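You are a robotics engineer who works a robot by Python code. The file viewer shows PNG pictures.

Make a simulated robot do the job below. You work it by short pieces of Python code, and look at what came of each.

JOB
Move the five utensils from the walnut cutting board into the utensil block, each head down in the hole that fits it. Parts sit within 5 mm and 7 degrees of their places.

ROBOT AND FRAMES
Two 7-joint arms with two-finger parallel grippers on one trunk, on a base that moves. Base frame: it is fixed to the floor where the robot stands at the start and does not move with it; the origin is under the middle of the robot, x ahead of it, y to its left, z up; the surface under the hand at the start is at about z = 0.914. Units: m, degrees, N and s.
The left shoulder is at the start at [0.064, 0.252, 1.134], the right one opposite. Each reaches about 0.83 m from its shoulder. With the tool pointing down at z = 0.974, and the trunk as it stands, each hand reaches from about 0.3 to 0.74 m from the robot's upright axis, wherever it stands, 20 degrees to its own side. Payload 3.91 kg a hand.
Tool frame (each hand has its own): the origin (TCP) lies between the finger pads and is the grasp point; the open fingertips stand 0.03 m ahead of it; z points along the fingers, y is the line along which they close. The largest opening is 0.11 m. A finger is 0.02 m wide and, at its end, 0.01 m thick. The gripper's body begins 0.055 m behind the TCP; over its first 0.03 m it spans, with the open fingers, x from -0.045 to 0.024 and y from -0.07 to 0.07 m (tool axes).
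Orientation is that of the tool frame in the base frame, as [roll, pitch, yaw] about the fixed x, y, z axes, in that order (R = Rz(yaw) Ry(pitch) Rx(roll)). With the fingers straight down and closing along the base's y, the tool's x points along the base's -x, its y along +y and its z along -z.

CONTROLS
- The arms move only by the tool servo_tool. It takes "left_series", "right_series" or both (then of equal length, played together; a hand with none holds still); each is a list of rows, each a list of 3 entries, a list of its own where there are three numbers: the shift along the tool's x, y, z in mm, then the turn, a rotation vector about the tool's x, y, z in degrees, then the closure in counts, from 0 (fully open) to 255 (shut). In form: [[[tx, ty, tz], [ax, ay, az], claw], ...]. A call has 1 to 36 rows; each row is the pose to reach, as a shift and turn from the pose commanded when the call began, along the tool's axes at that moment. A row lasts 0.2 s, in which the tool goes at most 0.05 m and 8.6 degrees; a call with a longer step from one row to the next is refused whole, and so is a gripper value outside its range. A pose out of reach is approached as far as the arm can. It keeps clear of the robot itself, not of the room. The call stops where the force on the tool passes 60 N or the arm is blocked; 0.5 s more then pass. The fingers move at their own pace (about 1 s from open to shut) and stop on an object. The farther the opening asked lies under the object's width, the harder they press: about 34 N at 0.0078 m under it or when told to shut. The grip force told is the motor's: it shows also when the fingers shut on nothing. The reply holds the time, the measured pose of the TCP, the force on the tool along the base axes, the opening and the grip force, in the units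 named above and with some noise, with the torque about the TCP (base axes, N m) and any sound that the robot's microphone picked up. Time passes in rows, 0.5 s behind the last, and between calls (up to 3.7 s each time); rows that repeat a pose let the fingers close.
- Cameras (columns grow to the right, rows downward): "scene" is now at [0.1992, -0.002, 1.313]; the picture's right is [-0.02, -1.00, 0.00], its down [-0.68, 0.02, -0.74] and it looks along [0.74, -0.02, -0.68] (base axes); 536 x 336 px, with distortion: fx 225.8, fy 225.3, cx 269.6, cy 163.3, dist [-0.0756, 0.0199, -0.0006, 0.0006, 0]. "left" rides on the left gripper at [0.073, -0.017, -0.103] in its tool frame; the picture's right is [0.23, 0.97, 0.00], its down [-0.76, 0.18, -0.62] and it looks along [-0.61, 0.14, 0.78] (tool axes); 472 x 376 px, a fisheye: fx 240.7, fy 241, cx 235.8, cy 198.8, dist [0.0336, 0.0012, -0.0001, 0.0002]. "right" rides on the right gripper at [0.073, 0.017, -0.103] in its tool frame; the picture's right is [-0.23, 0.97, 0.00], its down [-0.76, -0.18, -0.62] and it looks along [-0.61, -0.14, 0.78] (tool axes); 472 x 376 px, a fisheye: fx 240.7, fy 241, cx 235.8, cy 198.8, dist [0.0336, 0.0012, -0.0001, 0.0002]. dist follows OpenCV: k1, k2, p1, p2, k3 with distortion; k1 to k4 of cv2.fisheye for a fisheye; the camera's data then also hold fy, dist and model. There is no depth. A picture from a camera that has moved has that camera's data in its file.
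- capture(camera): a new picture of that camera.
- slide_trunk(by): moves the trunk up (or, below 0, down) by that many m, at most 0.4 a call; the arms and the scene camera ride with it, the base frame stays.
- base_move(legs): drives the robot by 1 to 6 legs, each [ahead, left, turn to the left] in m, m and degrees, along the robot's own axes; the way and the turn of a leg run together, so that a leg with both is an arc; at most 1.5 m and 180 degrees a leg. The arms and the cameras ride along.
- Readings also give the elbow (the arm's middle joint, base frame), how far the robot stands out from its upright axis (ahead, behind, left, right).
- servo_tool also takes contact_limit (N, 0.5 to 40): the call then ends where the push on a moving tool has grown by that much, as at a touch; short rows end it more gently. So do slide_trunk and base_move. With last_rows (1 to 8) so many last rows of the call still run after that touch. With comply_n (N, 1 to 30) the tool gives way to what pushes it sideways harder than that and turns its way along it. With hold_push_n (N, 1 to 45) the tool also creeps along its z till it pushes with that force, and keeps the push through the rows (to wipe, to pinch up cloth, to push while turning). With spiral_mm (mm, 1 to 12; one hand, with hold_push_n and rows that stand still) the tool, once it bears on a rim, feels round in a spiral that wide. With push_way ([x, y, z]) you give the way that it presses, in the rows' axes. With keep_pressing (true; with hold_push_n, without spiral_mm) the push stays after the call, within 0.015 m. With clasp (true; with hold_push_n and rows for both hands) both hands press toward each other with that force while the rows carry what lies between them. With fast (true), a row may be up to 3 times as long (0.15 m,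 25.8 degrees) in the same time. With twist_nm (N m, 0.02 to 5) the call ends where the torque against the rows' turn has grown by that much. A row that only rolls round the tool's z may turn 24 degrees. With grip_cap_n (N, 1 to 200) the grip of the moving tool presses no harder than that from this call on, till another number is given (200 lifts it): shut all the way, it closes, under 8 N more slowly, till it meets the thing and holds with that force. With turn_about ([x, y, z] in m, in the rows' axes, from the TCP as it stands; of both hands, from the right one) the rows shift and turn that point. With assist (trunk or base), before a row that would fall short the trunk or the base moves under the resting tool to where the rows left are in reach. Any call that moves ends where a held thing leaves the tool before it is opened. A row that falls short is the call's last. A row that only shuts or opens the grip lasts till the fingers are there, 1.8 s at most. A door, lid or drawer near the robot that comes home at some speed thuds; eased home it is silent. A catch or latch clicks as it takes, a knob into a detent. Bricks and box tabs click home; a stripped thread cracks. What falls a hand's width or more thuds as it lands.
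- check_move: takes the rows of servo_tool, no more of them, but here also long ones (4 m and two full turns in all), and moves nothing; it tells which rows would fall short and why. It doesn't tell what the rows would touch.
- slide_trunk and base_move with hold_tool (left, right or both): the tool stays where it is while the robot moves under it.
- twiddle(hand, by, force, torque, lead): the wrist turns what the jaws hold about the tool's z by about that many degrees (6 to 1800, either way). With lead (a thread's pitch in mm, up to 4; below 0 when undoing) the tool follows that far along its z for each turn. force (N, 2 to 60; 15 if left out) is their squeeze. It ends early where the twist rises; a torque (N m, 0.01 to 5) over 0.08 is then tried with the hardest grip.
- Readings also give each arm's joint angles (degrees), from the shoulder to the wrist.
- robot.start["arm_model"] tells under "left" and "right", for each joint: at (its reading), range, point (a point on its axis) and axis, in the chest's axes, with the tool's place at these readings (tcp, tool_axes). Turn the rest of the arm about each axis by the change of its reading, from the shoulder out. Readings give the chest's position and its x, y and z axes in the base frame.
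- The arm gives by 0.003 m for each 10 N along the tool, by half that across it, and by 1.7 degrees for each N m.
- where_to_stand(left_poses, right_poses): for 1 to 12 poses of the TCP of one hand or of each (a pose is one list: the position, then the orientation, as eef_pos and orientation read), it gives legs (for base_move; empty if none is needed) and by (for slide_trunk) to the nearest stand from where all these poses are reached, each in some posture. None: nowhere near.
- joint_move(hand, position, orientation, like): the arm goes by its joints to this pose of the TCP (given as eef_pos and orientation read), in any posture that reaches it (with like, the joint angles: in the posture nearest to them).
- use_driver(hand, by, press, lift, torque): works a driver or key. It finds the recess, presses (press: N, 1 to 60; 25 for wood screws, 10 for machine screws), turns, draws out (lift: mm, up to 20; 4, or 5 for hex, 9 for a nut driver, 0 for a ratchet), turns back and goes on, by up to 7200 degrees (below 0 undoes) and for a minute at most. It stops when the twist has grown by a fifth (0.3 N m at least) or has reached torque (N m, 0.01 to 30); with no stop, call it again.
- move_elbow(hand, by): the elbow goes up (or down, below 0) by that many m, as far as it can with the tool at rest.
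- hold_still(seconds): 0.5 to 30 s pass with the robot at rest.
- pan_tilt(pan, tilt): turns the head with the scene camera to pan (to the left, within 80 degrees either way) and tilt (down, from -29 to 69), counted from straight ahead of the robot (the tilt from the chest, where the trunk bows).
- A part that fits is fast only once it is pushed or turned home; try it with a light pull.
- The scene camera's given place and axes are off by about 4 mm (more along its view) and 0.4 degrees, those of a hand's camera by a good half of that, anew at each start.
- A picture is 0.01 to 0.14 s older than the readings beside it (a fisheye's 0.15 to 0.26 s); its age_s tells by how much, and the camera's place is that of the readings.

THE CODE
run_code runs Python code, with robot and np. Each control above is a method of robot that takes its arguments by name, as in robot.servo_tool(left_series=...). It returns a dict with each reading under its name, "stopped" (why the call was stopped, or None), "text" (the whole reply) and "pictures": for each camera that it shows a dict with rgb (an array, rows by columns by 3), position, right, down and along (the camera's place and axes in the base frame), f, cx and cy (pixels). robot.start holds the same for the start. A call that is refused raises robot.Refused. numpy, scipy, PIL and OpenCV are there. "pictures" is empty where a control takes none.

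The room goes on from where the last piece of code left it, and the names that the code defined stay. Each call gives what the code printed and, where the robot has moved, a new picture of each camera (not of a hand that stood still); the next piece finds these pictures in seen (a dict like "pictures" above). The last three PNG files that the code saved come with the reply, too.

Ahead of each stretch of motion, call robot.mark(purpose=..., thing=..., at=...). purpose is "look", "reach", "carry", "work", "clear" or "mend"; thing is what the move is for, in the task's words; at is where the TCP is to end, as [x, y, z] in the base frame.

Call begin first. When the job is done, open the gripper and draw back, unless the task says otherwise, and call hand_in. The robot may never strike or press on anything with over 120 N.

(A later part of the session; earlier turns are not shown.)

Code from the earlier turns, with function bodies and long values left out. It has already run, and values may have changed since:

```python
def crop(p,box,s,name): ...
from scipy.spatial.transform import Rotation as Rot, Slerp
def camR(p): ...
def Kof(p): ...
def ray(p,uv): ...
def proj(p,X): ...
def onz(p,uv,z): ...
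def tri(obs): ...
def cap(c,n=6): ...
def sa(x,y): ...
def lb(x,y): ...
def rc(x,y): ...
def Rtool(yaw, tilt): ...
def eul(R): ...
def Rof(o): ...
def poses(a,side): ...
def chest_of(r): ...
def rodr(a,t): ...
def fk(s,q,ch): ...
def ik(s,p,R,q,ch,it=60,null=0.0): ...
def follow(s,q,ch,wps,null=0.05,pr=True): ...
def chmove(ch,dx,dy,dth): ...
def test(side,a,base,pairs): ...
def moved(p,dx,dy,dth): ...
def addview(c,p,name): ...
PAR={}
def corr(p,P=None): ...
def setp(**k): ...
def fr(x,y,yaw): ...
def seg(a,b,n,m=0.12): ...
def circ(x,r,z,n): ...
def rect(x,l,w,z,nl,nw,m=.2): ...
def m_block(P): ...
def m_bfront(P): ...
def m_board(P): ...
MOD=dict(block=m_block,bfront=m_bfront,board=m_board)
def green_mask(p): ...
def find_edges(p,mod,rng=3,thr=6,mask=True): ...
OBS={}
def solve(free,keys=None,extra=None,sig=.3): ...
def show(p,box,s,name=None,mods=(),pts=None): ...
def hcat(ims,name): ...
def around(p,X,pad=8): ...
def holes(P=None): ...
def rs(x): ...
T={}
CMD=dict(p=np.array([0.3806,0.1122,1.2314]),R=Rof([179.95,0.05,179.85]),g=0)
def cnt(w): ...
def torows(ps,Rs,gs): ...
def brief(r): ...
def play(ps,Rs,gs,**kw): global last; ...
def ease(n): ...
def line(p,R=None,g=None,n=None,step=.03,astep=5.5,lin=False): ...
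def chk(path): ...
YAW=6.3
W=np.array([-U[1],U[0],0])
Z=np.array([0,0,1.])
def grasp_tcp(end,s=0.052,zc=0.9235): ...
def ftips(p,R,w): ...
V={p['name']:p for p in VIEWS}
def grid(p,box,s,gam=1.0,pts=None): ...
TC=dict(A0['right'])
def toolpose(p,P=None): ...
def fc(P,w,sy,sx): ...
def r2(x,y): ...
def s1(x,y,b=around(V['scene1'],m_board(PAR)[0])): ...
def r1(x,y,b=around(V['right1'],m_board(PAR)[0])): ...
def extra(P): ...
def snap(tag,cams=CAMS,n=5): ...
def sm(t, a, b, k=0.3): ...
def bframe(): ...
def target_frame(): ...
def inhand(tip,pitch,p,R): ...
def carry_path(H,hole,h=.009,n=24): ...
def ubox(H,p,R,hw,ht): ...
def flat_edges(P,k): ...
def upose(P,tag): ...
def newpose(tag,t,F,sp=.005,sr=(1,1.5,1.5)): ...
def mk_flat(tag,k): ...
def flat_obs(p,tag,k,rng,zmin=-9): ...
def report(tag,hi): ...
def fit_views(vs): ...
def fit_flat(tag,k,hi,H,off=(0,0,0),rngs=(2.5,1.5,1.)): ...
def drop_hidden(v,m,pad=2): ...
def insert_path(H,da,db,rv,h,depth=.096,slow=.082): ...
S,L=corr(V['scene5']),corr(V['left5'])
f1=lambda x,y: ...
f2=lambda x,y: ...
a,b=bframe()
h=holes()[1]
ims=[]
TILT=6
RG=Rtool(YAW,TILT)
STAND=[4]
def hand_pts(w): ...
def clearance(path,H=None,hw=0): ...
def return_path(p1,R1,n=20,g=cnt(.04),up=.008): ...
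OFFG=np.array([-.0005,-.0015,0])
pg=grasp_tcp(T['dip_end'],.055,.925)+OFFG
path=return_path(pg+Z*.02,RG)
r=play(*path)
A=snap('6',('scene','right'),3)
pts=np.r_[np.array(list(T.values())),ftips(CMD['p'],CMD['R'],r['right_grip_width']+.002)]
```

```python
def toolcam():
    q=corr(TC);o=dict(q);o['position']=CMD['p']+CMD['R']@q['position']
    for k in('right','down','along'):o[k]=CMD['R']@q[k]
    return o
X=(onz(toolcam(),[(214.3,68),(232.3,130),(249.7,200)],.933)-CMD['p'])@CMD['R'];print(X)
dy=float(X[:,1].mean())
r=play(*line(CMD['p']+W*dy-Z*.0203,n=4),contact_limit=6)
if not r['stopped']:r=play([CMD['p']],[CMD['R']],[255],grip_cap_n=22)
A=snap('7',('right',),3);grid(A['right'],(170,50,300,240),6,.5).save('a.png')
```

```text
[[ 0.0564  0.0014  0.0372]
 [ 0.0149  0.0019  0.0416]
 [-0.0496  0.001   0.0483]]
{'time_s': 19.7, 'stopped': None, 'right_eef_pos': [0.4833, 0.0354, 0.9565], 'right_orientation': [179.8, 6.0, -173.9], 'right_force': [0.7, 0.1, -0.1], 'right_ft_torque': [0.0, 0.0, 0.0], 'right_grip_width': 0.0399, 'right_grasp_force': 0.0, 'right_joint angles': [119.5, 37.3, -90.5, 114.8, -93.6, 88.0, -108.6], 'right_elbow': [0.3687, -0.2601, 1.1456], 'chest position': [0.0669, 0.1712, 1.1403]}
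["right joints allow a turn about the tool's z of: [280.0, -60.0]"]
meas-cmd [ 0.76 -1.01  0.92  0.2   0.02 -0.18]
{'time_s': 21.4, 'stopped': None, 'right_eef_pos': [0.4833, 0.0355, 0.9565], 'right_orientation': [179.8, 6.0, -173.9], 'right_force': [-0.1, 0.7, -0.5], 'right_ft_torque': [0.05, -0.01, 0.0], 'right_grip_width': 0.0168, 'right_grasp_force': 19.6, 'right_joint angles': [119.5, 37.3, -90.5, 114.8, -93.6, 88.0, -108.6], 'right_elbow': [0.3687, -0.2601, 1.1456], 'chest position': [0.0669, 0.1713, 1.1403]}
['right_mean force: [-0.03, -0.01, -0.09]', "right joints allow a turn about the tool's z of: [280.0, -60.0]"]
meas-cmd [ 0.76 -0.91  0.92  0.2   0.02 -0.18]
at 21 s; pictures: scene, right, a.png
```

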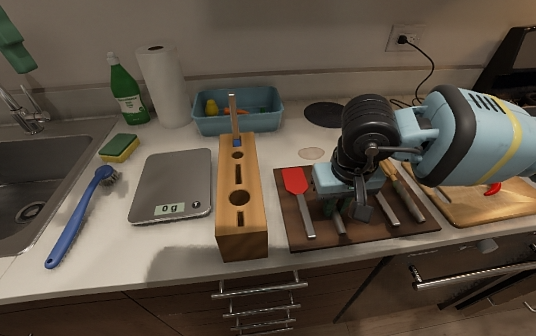

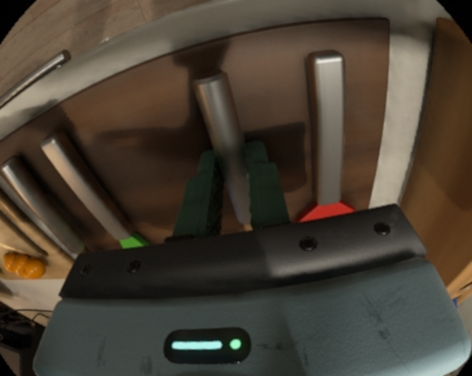

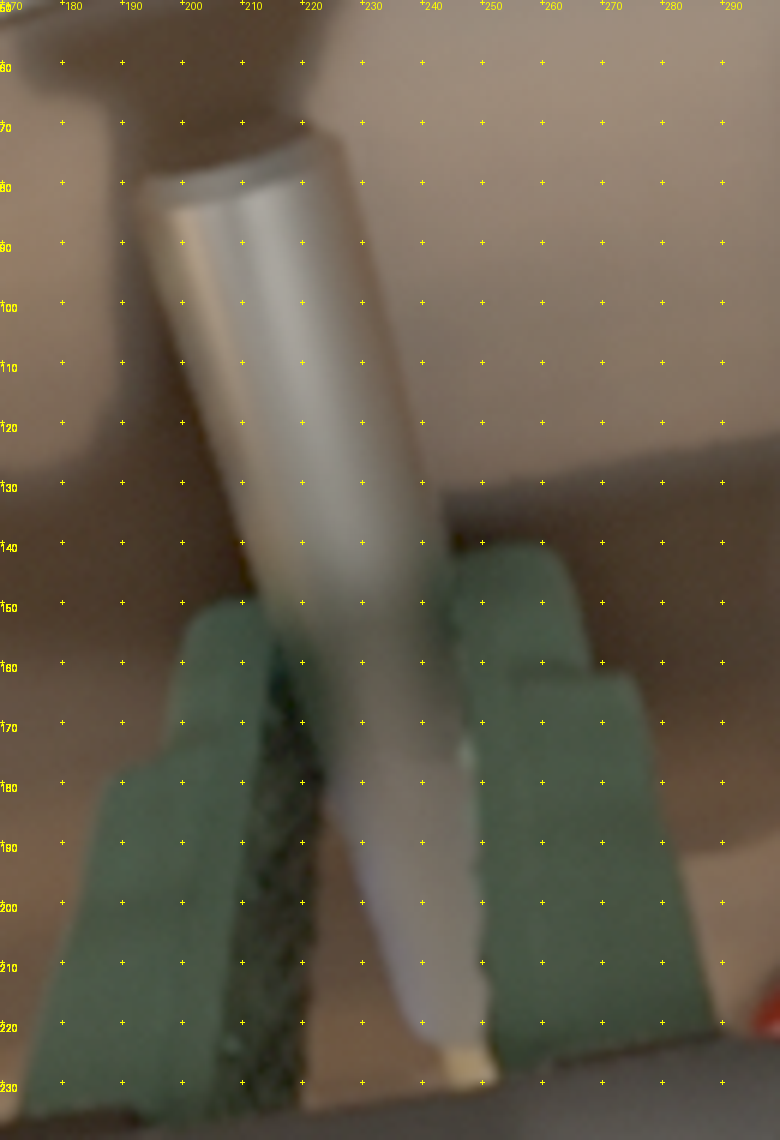

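```python
H=inhand([0.620,0.050,0.934],0.7,CMD['p']+[.0005,-.0008,.001],RG)
a,b=bframe()
path=carry_path(H,holes()[3]-b*.0012,h=.007);clearance(path,H,.011)
c=robot.check_move(right_series=torows(*path))['text'];print(c)
```

```text
clear(block,standing) [(72, 157), (73, 157), (75, 156), (82, 154), (93, 150), (107, 146), (102, 141), (95, 136), (91, 130), (92, 125), (95, 121), (94, 120), (88, 106), (79, 92), (66, 79), (53, 67), (38, 57), (25, 44), (20, 34), (21, 28), (19, 27), (13, 27), (8, 25), (6, 24)]
every row is in reach
at 21 s; pictures: scene
```

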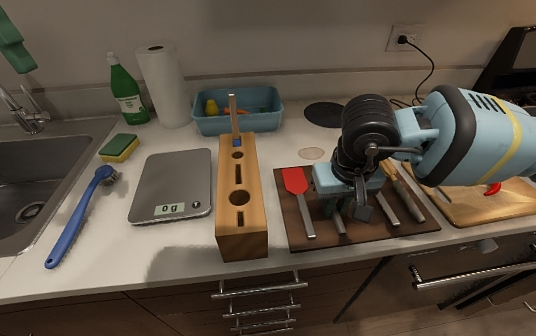

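```python
robot.mark(purpose='carry',thing='honey dipper into the small round hole of the utensil block',at=list(map(float,path[0][-1]-Z*.08)))
r=play(*path)
A=snap('8');fit_views(['scene8','left8'])
def ring(H,u,rad,n=12):
    t=np.linspace(0,2*np.pi,n,endpoint=False);return np.array([CMD['p']+CMD['R']@(H['t']+H['F']@[u,rad*np.cos(x),rad*np.sin(x)]) for x in t])
pts=np.r_[ring(H,0,.006),ring(H,-.04,.0105),ring(H,-.085,.009),ring(H,-.188,.009)]
hcat([show(A[c],around(A[c],np.r_[pts,holes()[3:4]],12),8,None,['block'],pts) for c in('scene','left')],'a.png')
hcat([grid(V['right7'],(170,50,290,240),6,.5),grid(A['right'],(170,50,290,240),6,.8)],'b.png')
```

```text
{'time_s': 26.6, 'stopped': None, 'right_eef_pos': [0.5792, 0.2054, 1.1532], 'right_orientation': [-178.0, -84.7, 94.7], 'right_force': [-0.1, 0.5, -1.1], 'right_ft_torque': [-0.02, 0.01, 0.0], 'right_grip_width': 0.0165, 'right_grasp_force': 19.3, 'right_joint angles': [107.8, 25.4, -68.3, 80.7, -33.4, 48.9, -63.6], 'right_elbow': [0.3943, -0.1986, 1.0928], 'chest position': [0.0668, 0.1713, 1.1404]}
["right joints allow a turn about the tool's z of: [290.0, -120.0]"]
meas-cmd [ 1.8   0.12  1.09 -0.02  0.18  0.13]
{('scene8', 'block'): (89, 0.3), ('left8', 'block'): (95, 0.31)}
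at 27 s; pictures: scene, right, a.png, b.png
```

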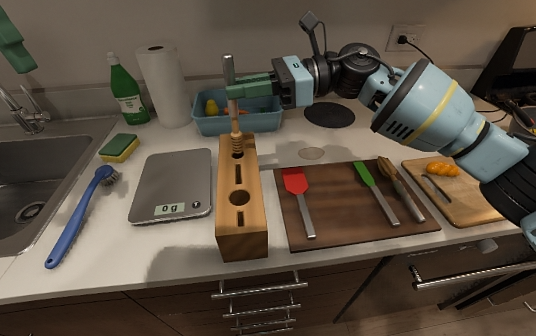

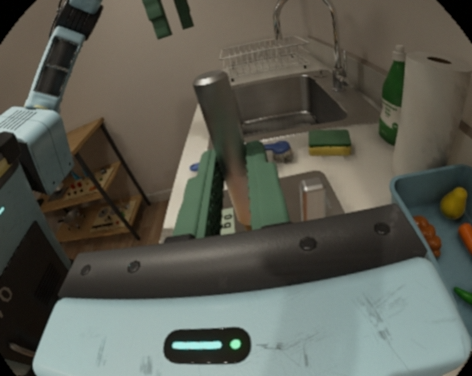

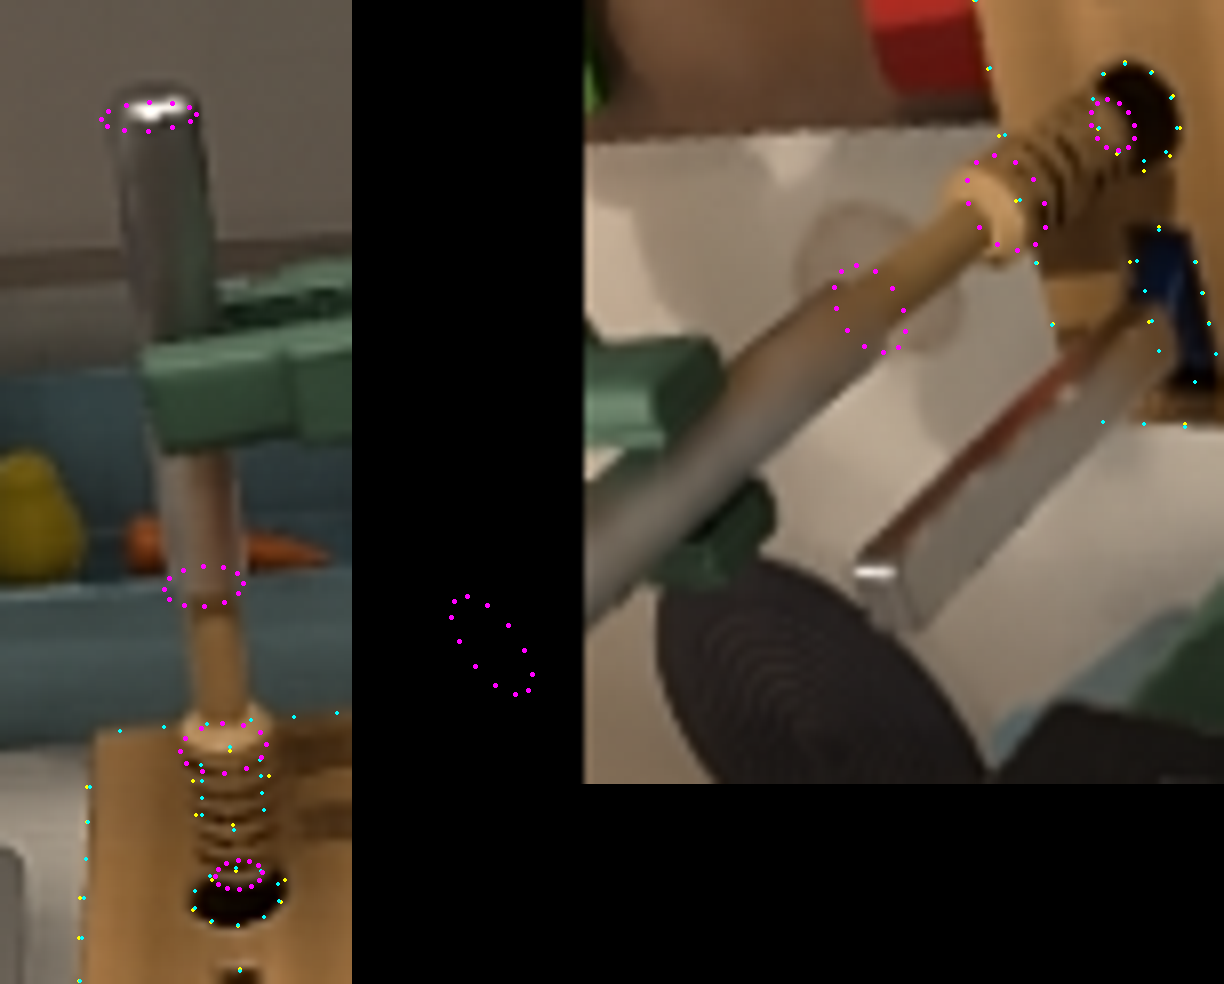

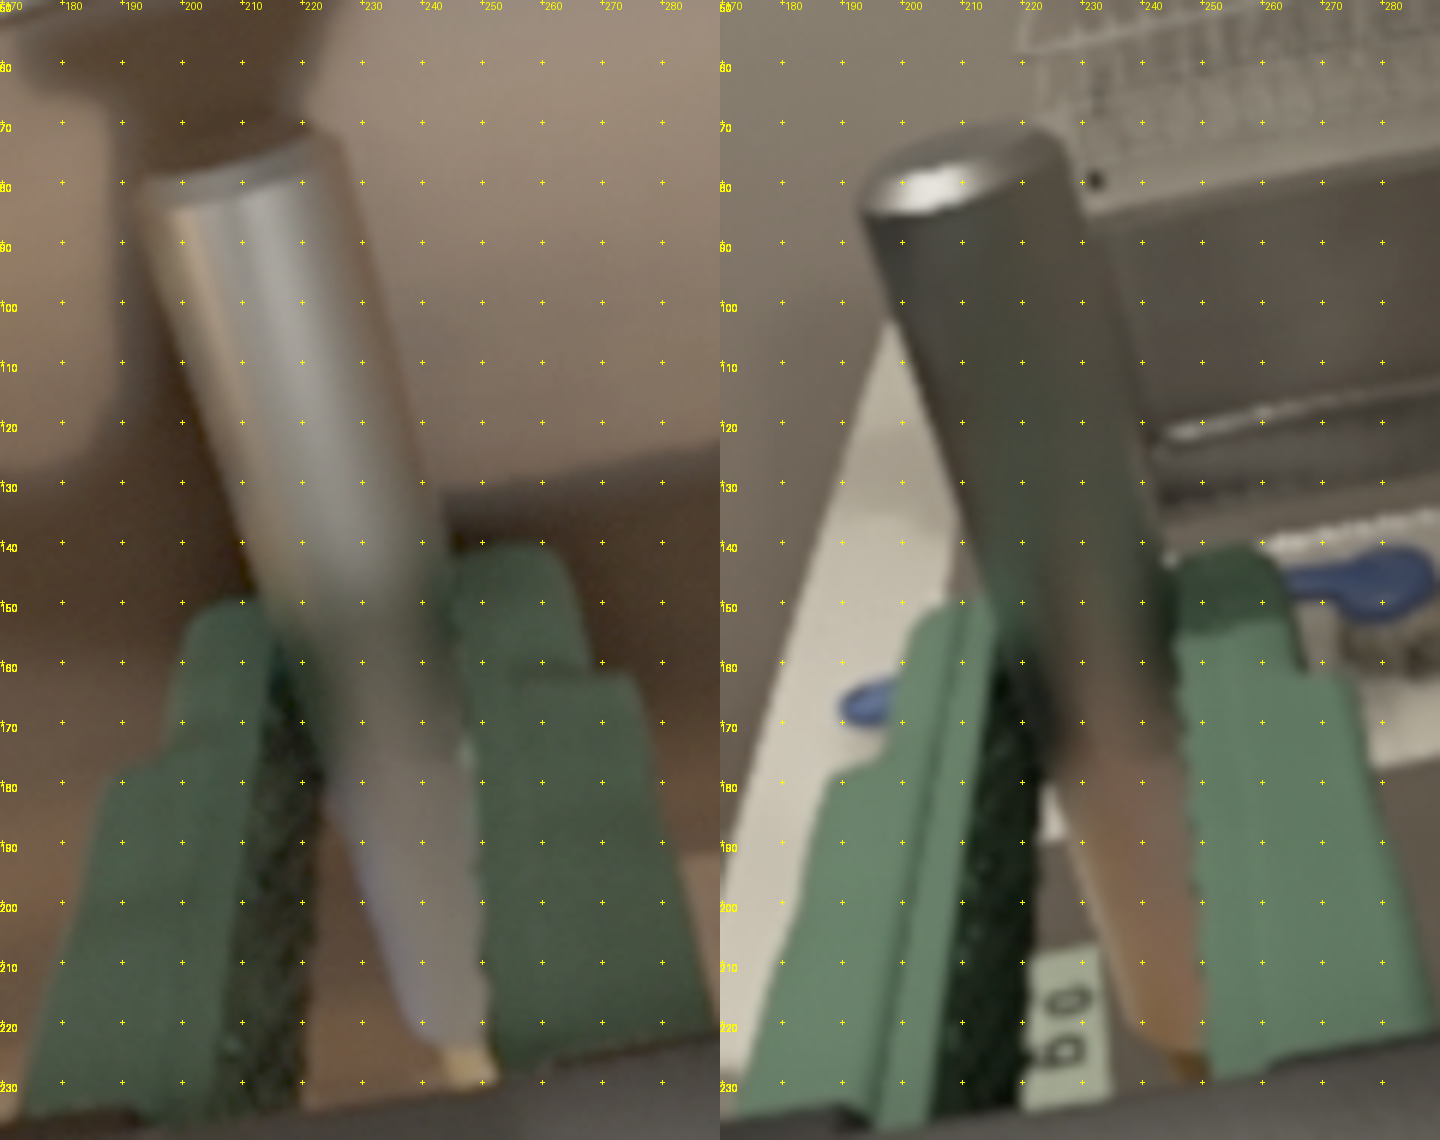

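```python
setp(dip_rh=(.0103,.001),dip_rn=(.006,.001),hand_r=(.009,.0005))
PROF=dict(dip=[(u,'dip_rh') for u in np.linspace(-.012,-.04,7)]+[(u,'dip_rn') for u in np.linspace(-.058,-.078,5)]+[(u,'hand_r') for u in np.r_[np.linspace(-.092,-.11,5),np.linspace(-.152,-.18,5)]])
def mk_rev(tag,k):
    def f(P,c):
        t,F=upose(P,tag);u=np.array([x[0] for x in PROF[k]]);rad=np.array([P[x[1]] for x in PROF[k]]);A_=t+np.outer(u,F[:,0])
        e=np.cross(F[:,0],c-t);e/=np.linalg.norm(e);X=np.r_[A_+np.outer(rad,e),A_-np.outer(rad,e)];return X,X+F[:,0]*1e-3
    MOD[tag]=f
def mk_stand(i):
    def f(P):
        h=holes()[i];a,b=bframe();X=np.array([h+Z*z+a*s*w+b*q*.009 for z,w in((0,.012),(.118,.011)) for s in(-1,1) for q in(-1,1)]);return X,X
    MOD[f'st{i}']=f
for i in range(5):mk_stand(i)
def clean_views(vs,m):
    for v in vs:
        for k in[m]+[f'st{i}' for i in STAND]:
            if k:drop_hidden(v,k)
    print(solve([f'v_{v}_{i}' for v in vs for i in range(6)],[(v,'block') for v in vs])[0])
def fit_rev(tag,k,hi,H,off=(0,0,0),rngs=(2,1.2,1.),fr_=()):
    vs=['scene'+tag,'left'+tag];m=k+tag
    newpose(m,CMD['p']+CMD['R']@H['t']+off,CMD['R']@H['F'],sp=.003,sr=(.6,1.5,1));mk_rev(m,k);clean_views(vs,m)
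    for rng in rngs:
        for v in vs:OBS[(v,m)]=find_edges(V[v],m,rng,thr=4)
        st,sd=solve([f'u_{m}_{i}' for i in(1,2,4,5)]+sorted({x[1] for x in PROF[k]}),[(v,m) for v in vs])
    print(st,np.round(list(sd.values()),4),{x[1]:round(PAR[x[1]]*1e3,1) for x in PROF[k]});t,F=report(m,hi)
    hcat([show(V[v],around(V[v],np.r_[[t-F[:,0]*.1],holes()[hi:hi+1]],14),12,None,['block',m]) for v in vs],'a.png');return t,F
t,F=fit_rev('8','dip',3,H)
```

```text
{('scene8', 'block'): (83, 0.3), ('left8', 'block'): (84, 0.32)}
{('scene8', 'dip8'): (31, 0.19), ('left8', 'dip8'): (34, 0.24)} [0.0002 0.0002 0.0017 0.0026 0.0001 0.0001 0.0001] {'dip_rh': np.float64(10.4), 'dip_rn': np.float64(5.9), 'hand_r': np.float64(9.1)}
tip-hole along,left,up mm [-0.31 -2.3   7.  ] rot about along,left,up [-0.01  0.41 -0.  ]
at 27 s; pictures: a.png
```

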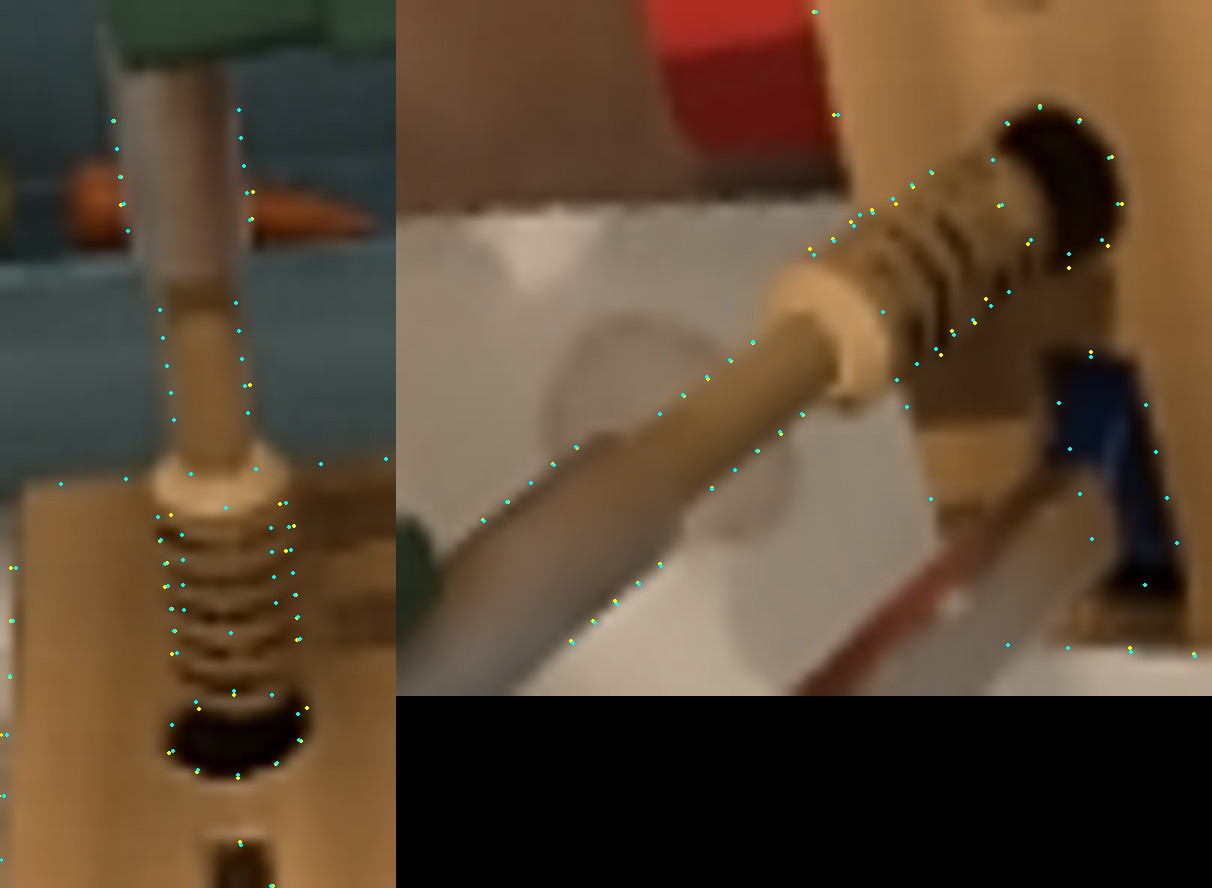

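```python
def nudge(H,da,db,dz,rv=(0,0,0),n=2):
    a,b=bframe();R=Rot.from_rotvec(rv[0]*a+rv[1]*b+rv[2]*Z,degrees=True).as_matrix()@CMD['R']
    tip=CMD['p']+CMD['R']@H['t']+(a*da+b*db+Z*dz)*1e-3
    return line(tip-R@H['t'],R,n=n,lin=True)
r=play(*nudge(H,.3,2.2,-5,(0,-.3,0)),contact_limit=3)
A=snap('9');fit_views(['scene9','left9']);t,F=fit_rev('9','dip',3,H,(0,-.001,0))
```

```text
{'time_s': 27.4, 'stopped': None, 'right_eef_pos': [0.5773, 0.208, 1.1478], 'right_orientation': [176.8, -84.6, 99.7], 'right_force': [-0.5, -0.8, -0.5], 'right_ft_torque': [-0.04, 0.0, 0.0], 'right_grip_width': 0.0165, 'right_grasp_force': 19.9, 'right_joint angles': [107.2, 25.2, -68.3, 80.9, -33.9, 48.6, -64.2], 'right_elbow': [0.3942, -0.1962, 1.0893], 'chest position': [0.067, 0.1714, 1.1404]}
["right joints allow a turn about the tool's z of: [290.0, -120.0]"]
meas-cmd [ 0.57  0.58  0.69 -0.09 -0.01 -0.04]
{('scene9', 'block'): (89, 0.3), ('left9', 'block'): (94, 0.3)}
{('scene9', 'block'): (81, 0.3), ('left9', 'block'): (83, 0.32)}
{('scene9', 'dip9'): (33, 0.35), ('left9', 'dip9'): (35, 0.25)} [0.0002 0.0002 0.0019 0.0025 0.0001 0.0001 0.0001] {'dip_rh': np.float64(9.8), 'dip_rn': np.float64(5.8), 'hand_r': np.float64(9.0)}
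tip-hole along,left,up mm [-0.65 -0.24  2.  ] rot about along,left,up [-0.1  0.2 -0. ]
at 27 s; pictures: scene, right, a.png
```

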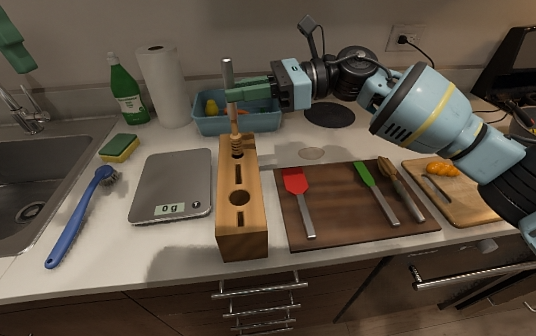

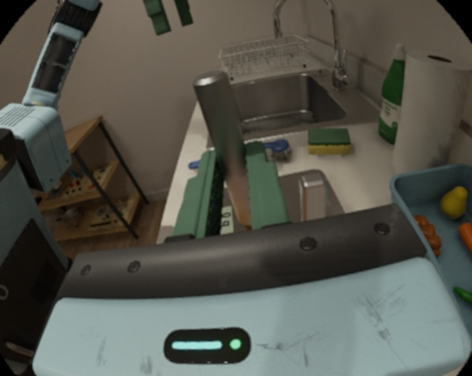

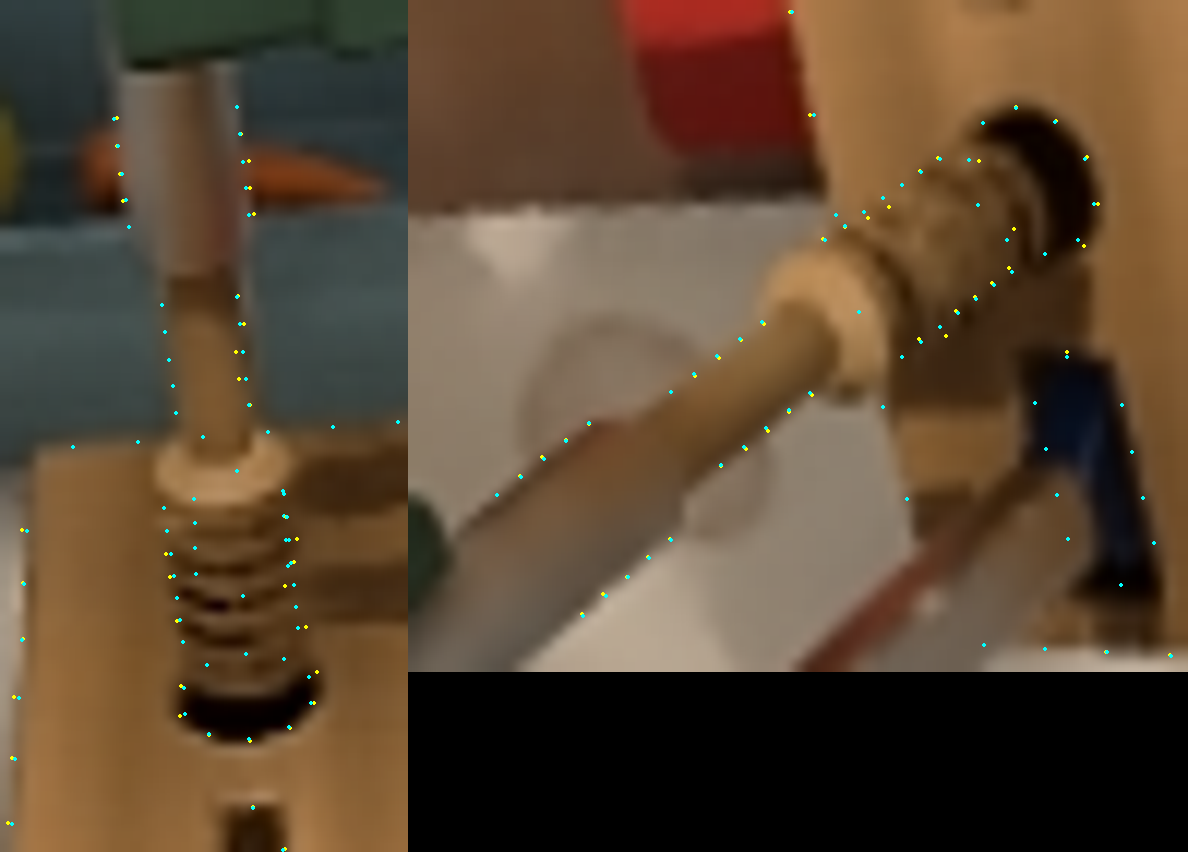

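```python
def insert_path(H,da,db,rv,h,depth=.078,slow=.065,s0=-.007):
    a,b=bframe();R=Rot.from_rotvec(rv[0]*a+rv[1]*b+rv[2]*Z,degrees=True).as_matrix()@CMD['R']
    tip=CMD['p']+CMD['R']@H['t']+(a*da+b*db)*1e-3;zs=[];z=h-.0015
    while z>-depth:
        zs.append(z);z-=.0018 if(s0<z or z<-slow) else(.0035 if(z>s0-.004 or z<-slow+.005) else .0049)
    zs.append(-depth)
    return [tip+Z*(z-h)-R@H['t'] for z in zs],[R]*len(zs),[255]*len(zs)
hov=dict(CMD)
path=insert_path(H,.5,.2,(0,0,0),.003);print(len(path[0]),path[0][-1])
r=play(*path,contact_limit=3)
print('went down',hov['p'][2]-r['right_eef_pos'][2])
A=snap('10',n=3)
hcat([show(A['scene'],(200,70,290,180),7),show(A['left'],(0,90,110,200),7)],'a.png')
```

```text
26 [0.5772 0.2077 1.0661]
{'time_s': 33.1, 'stopped': "stopped in row 26 (right hand): the force on the tool changed by as much as was asked; the commanded pose now lies on the row's line, as far along as the tool got", 'right_eef_pos': [0.578, 0.2074, 1.07], 'right_orientation': [176.2, -84.7, 100.3], 'right_force': [-0.7, 0.2, 0.9], 'right_ft_torque': [0.0, 0.04, 0.01], 'right_grip_width': 0.0165, 'right_grasp_force': 20.6, 'right_joint angles': [98.4, 25.1, -68.0, 80.6, -35.8, 48.5, -71.7], 'right_elbow': [0.3843, -0.1977, 1.0424], 'chest position': [0.0668, 0.1713, 1.1404]}
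["right joints allow a turn about the tool's z of: [300.0, -110.0]", "stopped in row 26 (right hand): the force on the tool changed by as much as was asked; the commanded pose now lies on the row's line, as far along as the tool got"]
went down 0.0771082667382732
at 33 s; pictures: scene, right, a.png
```

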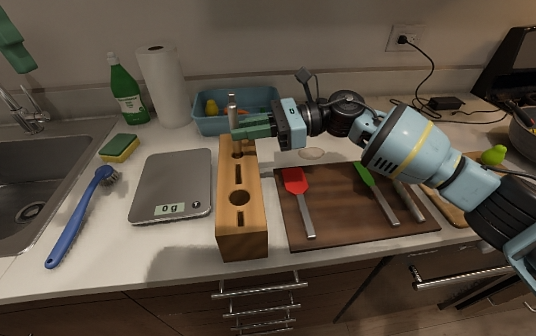

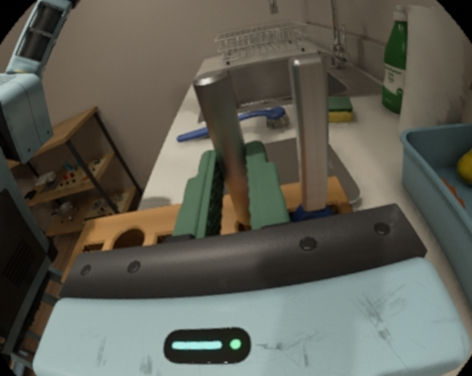

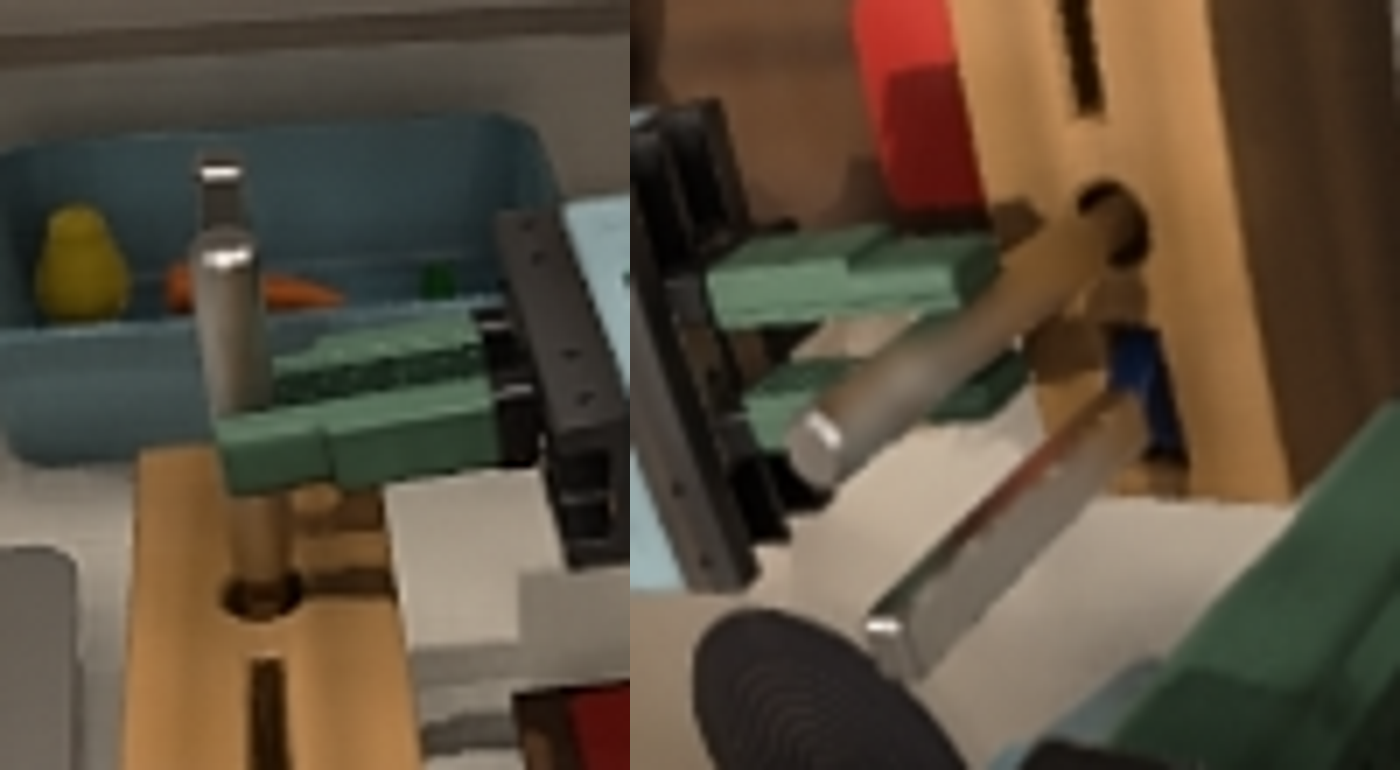

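```python
def release(thing,w=.03):
    a,b=bframe();p=CMD['p'];R=CMD['R']
    robot.mark(purpose='clear',thing=thing,at=list(map(float,p-b*.028)))
    return play([p,p-b*.006,p-b*.018,p-b*.028],[R]*4,[cnt(w)]*4)
# commanded pose lies on the row's line
CMD['R']=path[1][-1];CMD['p']=np.r_[path[0][-1][:2],r['right_eef_pos'][2]-.0003]
r=release('honey dipper');STAND.append(3)
OFFG=np.array([-.0005,-.0003,0])
pg=grasp_tcp(T['red_end'],.055,.9245)+OFFG;print(pg)
path=return_path(pg+Z*.02,RG,n=19,up=.02);clearance(path);c=robot.check_move(right_series=torows(*path))['text'];print(c)
```

```text
{'time_s': 34.5, 'stopped': None, 'right_eef_pos': [0.5811, 0.179, 1.0692], 'right_orientation': [176.2, -84.8, 100.4], 'right_force': [-1.3, 0.4, 0.7], 'right_ft_torque': [0.01, -0.01, -0.02], 'right_grip_width': 0.0303, 'right_grasp_force': 0.0, 'right_joint angles': [97.6, 28.1, -66.5, 81.1, -35.0, 51.3, -72.4], 'right_elbow': [0.3782, -0.2124, 1.0418], 'chest position': [0.0669, 0.1713, 1.1404]}
["right joints allow a turn about the tool's z of: [300.0, -110.0]"]
meas-cmd [ 0.7  -0.86 -0.5   0.12 -0.03  0.06]
[0.4769 0.0948 0.9554]
clear(block,standing) [(49, 16), (54, 19), (60, 21), (61, 26), (59, 31), (60, 34), (64, 41), (66, 51), (63, 64), (57, 77), (52, 84), (45, 86), (43, 85), (45, 80), (45, 78), (45, 79), (32, 81), (25, 81), (24, 81)]
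every row is in reach
at 35 s; pictures: scene, right
```

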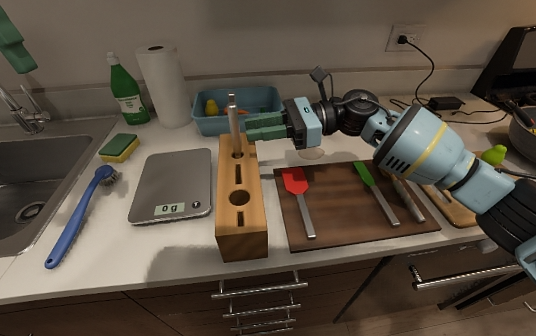

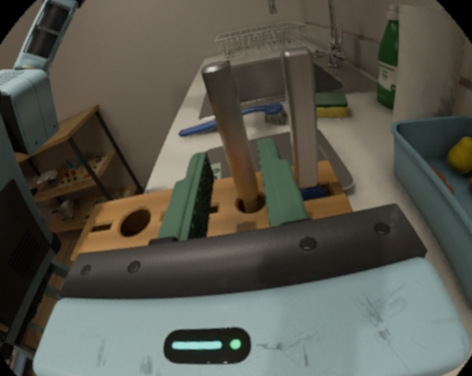

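```python
A=snap('11',n=4)
path=return_path(pg+Z*.02,RG,n=19,up=.004);clearance(path)
robot.mark(purpose='reach',thing='red spatula',at=list(map(float,pg)))
r=play(*path)
A=snap('12',('scene','right'),3)
pts=np.r_[np.array(list(T.values())),ftips(CMD['p'],CMD['R'],r['right_grip_width']+.002)]
grid(A['right'],(120,30,330,250),5,.6,pts).save('b.png')
print(toolpose(A['right'])[0]-CMD['p'])
```

```text
clear(block,standing) [(48, 16), (49, 19), (48, 21), (45, 26), (44, 31), (46, 34), (51, 41), (52, 51), (51, 64), (48, 77), (45, 83), (42, 86), (43, 85), (45, 80), (45, 78), (43, 79), (31, 81), (25, 81), (24, 81)]
{'time_s': 38.7, 'stopped': None, 'right_eef_pos': [0.4779, 0.0934, 0.9751], 'right_orientation': [179.9, 6.1, -173.8], 'right_force': [0.4, -0.5, -0.6], 'right_ft_torque': [0.03, -0.01, -0.01], 'right_grip_width': 0.0404, 'right_grasp_force': 0.0, 'right_joint angles': [122.8, 27.7, -91.0, 111.1, -90.7, 88.3, -102.9], 'right_elbow': [0.3915, -0.2112, 1.1627], 'chest position': [0.0668, 0.1713, 1.1407]}
["right joints allow a turn about the tool's z of: [270.0, -60.0]"]
meas-cmd [ 1.03 -1.4  -0.28  0.11 -0.09 -0.09]
[ 0.     -0.0005  0.0009]
at 39 s; pictures: scene, right, b.png
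```

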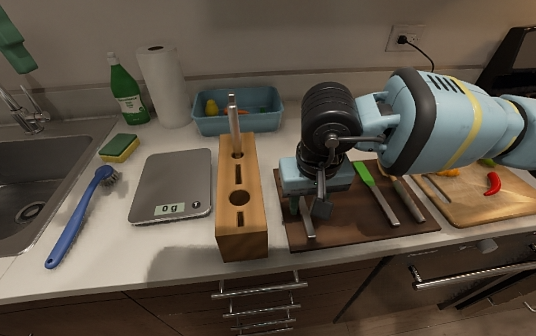

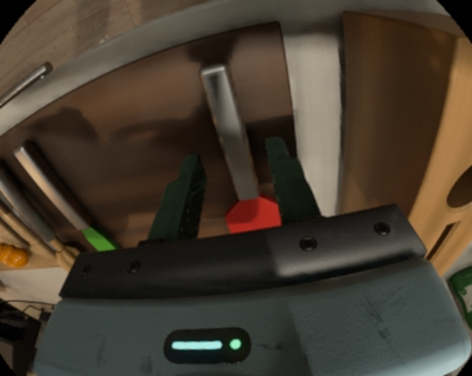

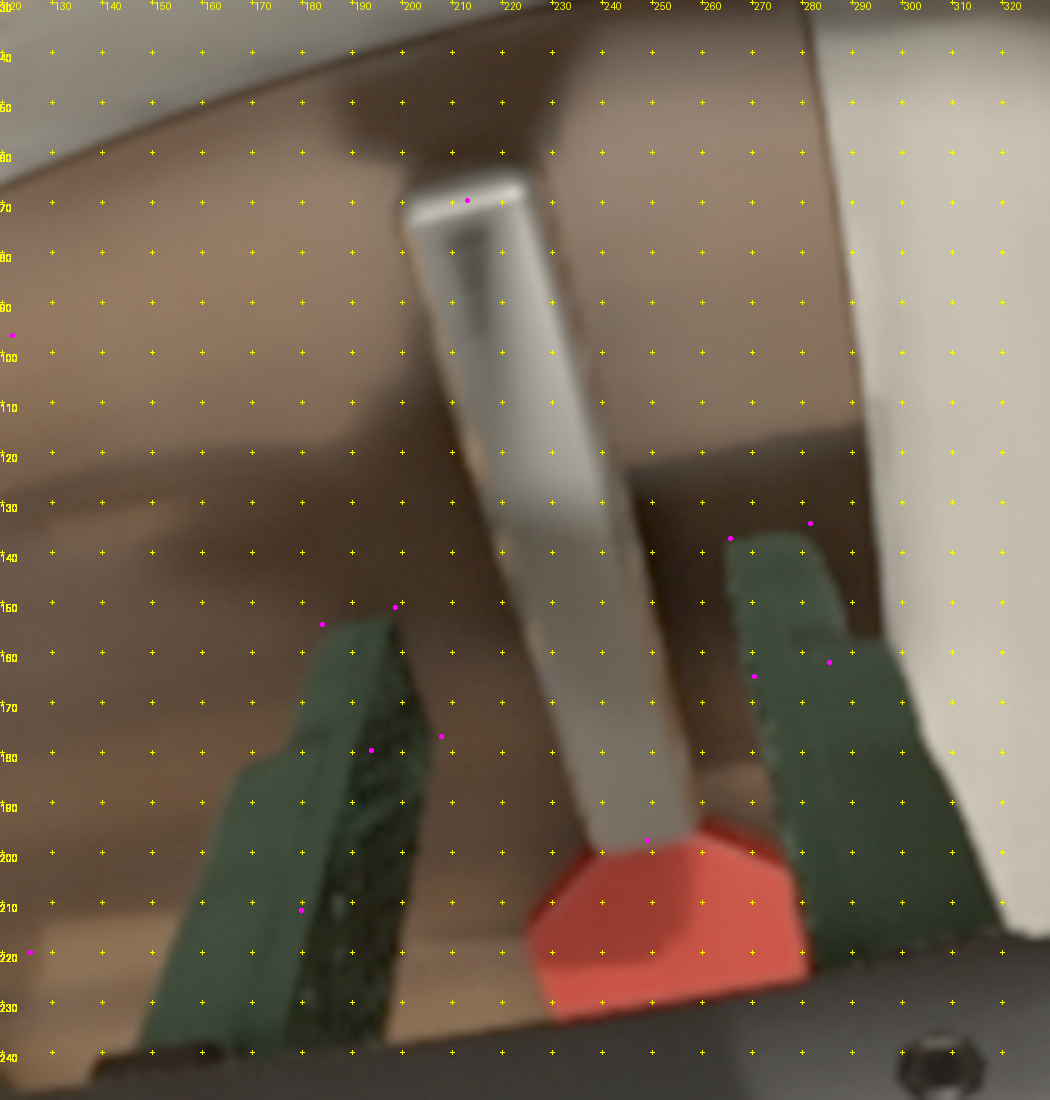

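```python
X=(onz(toolcam(),[(213,70),(248.3,198.5)],.935)-CMD['p'])@CMD['R'];print(X)
dy=float(X[:,1].mean())
r=play(*line(CMD['p']+W*dy-Z*.020,n=4),contact_limit=6)
if not r['stopped']:r=play([CMD['p']],[CMD['R']],[255],grip_cap_n=22)
A=snap('13',('right',),3);grid(A['right'],(170,50,300,240),6,.5).save('a.png')
H=inhand([0.611,0.1107,0.9295],0.0,CMD['p']+[.0005,-.0008,.0006],RG)
a,b=bframe()
path=carry_path(H,holes()[2],h=.007);clearance(path,H,.026);print(robot.check_move(right_series=torows(*path))['text'])
```

```text
[[ 0.0558  0.0007  0.0347]
 [-0.0455  0.0005  0.0454]]
{'time_s': 40.0, 'stopped': None, 'right_eef_pos': [0.477, 0.0949, 0.9549], 'right_orientation': [179.9, 6.1, -173.8], 'right_force': [0.1, -0.7, -1.0], 'right_ft_torque': [-0.02, -0.03, 0.02], 'right_grip_width': 0.0404, 'right_grasp_force': 0.0, 'right_joint angles': [120.9, 27.6, -92.3, 111.2, -93.0, 86.9, -102.5], 'right_elbow': [0.3921, -0.209, 1.1533], 'chest position': [0.0669, 0.1713, 1.1407]}
["right joints allow a turn about the tool's z of: [270.0, -70.0]"]
meas-cmd [ 0.2  -0.53 -0.48  0.11 -0.09 -0.09]
{'time_s': 41.2, 'stopped': None, 'right_eef_pos': [0.477, 0.0948, 0.9548], 'right_orientation': [179.9, 6.1, -173.8], 'right_force': [0.2, 0.4, 0.6], 'right_ft_torque': [-0.01, 0.03, -0.01], 'right_grip_width': 0.0173, 'right_grasp_force': 20.2, 'right_joint angles': [120.9, 27.6, -92.3, 111.2, -93.0, 86.9, -102.5], 'right_elbow': [0.3921, -0.209, 1.1533], 'chest position': [0.0668, 0.1713, 1.1407]}
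['right_mean force: [0.04, 0.1, 0.19]', "right joints allow a turn about the tool's z of: [270.0, -70.0]"]
meas-cmd [ 0.2  -0.63 -0.58  0.11 -0.09 -0.09]
clear(block,standing) [(13, 81), (15, 81), (23, 80), (38, 78), (55, 76), (52, 74), (47, 73), (46, 74), (52, 75), (53, 75), (54, 76), (53, 69), (50, 62), (46, 55), (41, 47), (35, 40), (28, 33), (18, 26), (18, 21), (20, 19), (18, 19), (13, 20), (8, 21), (6, 21)]
every row is in reach
at 41 s; pictures: scene, right, a.png
```

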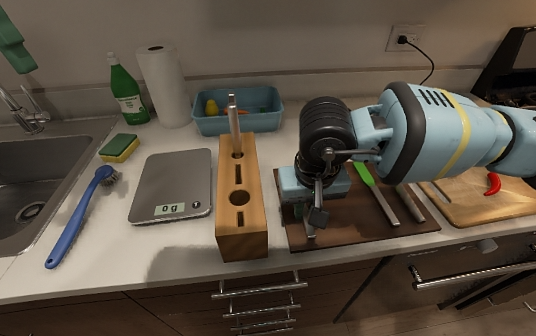

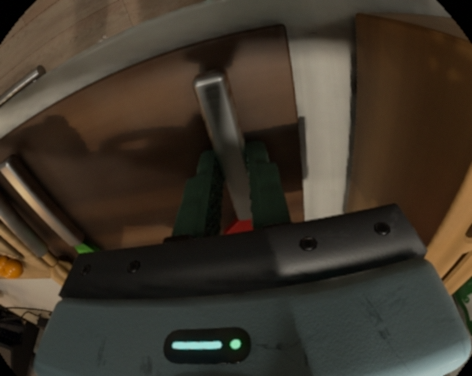

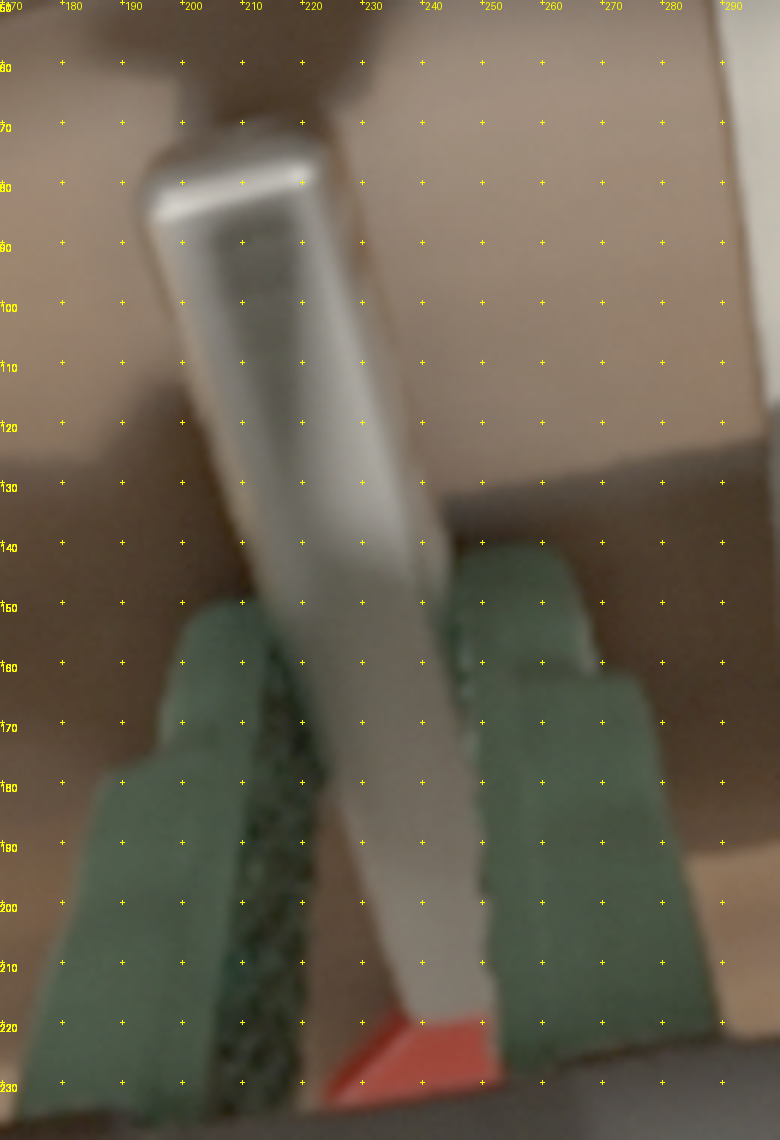

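```python
robot.mark(purpose='carry',thing='red spatula into the long slot of the utensil block',at=list(map(float,path[0][-1]-Z*.08)))
r=play(*path)
A=snap('14');fit_views(['scene14','left14'])
pts=ubox(H,CMD['p'],CMD['R'],.025,.003)
hcat([show(A[c],around(A[c],np.r_[pts,holes()[2:3],ring(H,-.188,.009)],10),8,None,['block'],pts) for c in('scene','left')],'a.png')
hcat([grid(V['right13'],(170,50,290,240),6,.5),grid(A['right'],(170,50,290,240),6,.8)],'b.png')
```

```text
{'time_s': 46.3, 'stopped': None, 'right_eef_pos': [0.5227, 0.1965, 1.1494], 'right_orientation': [179.5, -84.1, 97.1], 'right_force': [0.2, 0.0, -1.8], 'right_ft_torque': [-0.02, 0.01, -0.01], 'right_grip_width': 0.0173, 'right_grasp_force': 19.5, 'right_joint angles': [105.0, 32.0, -67.2, 96.7, -39.0, 41.8, -56.1], 'right_elbow': [0.3757, -0.233, 1.0835], 'chest position': [0.0669, 0.1713, 1.1405]}
["right joints allow a turn about the tool's z of: [300.0, -130.0]"]
meas-cmd [ 0.9  -1.36  0.06  0.11 -0.04  0.04]
{('scene14', 'block'): (90, 0.31), ('left14', 'block'): (88, 0.29)}
at 46 s; pictures: scene, right, a.png, b.png
```

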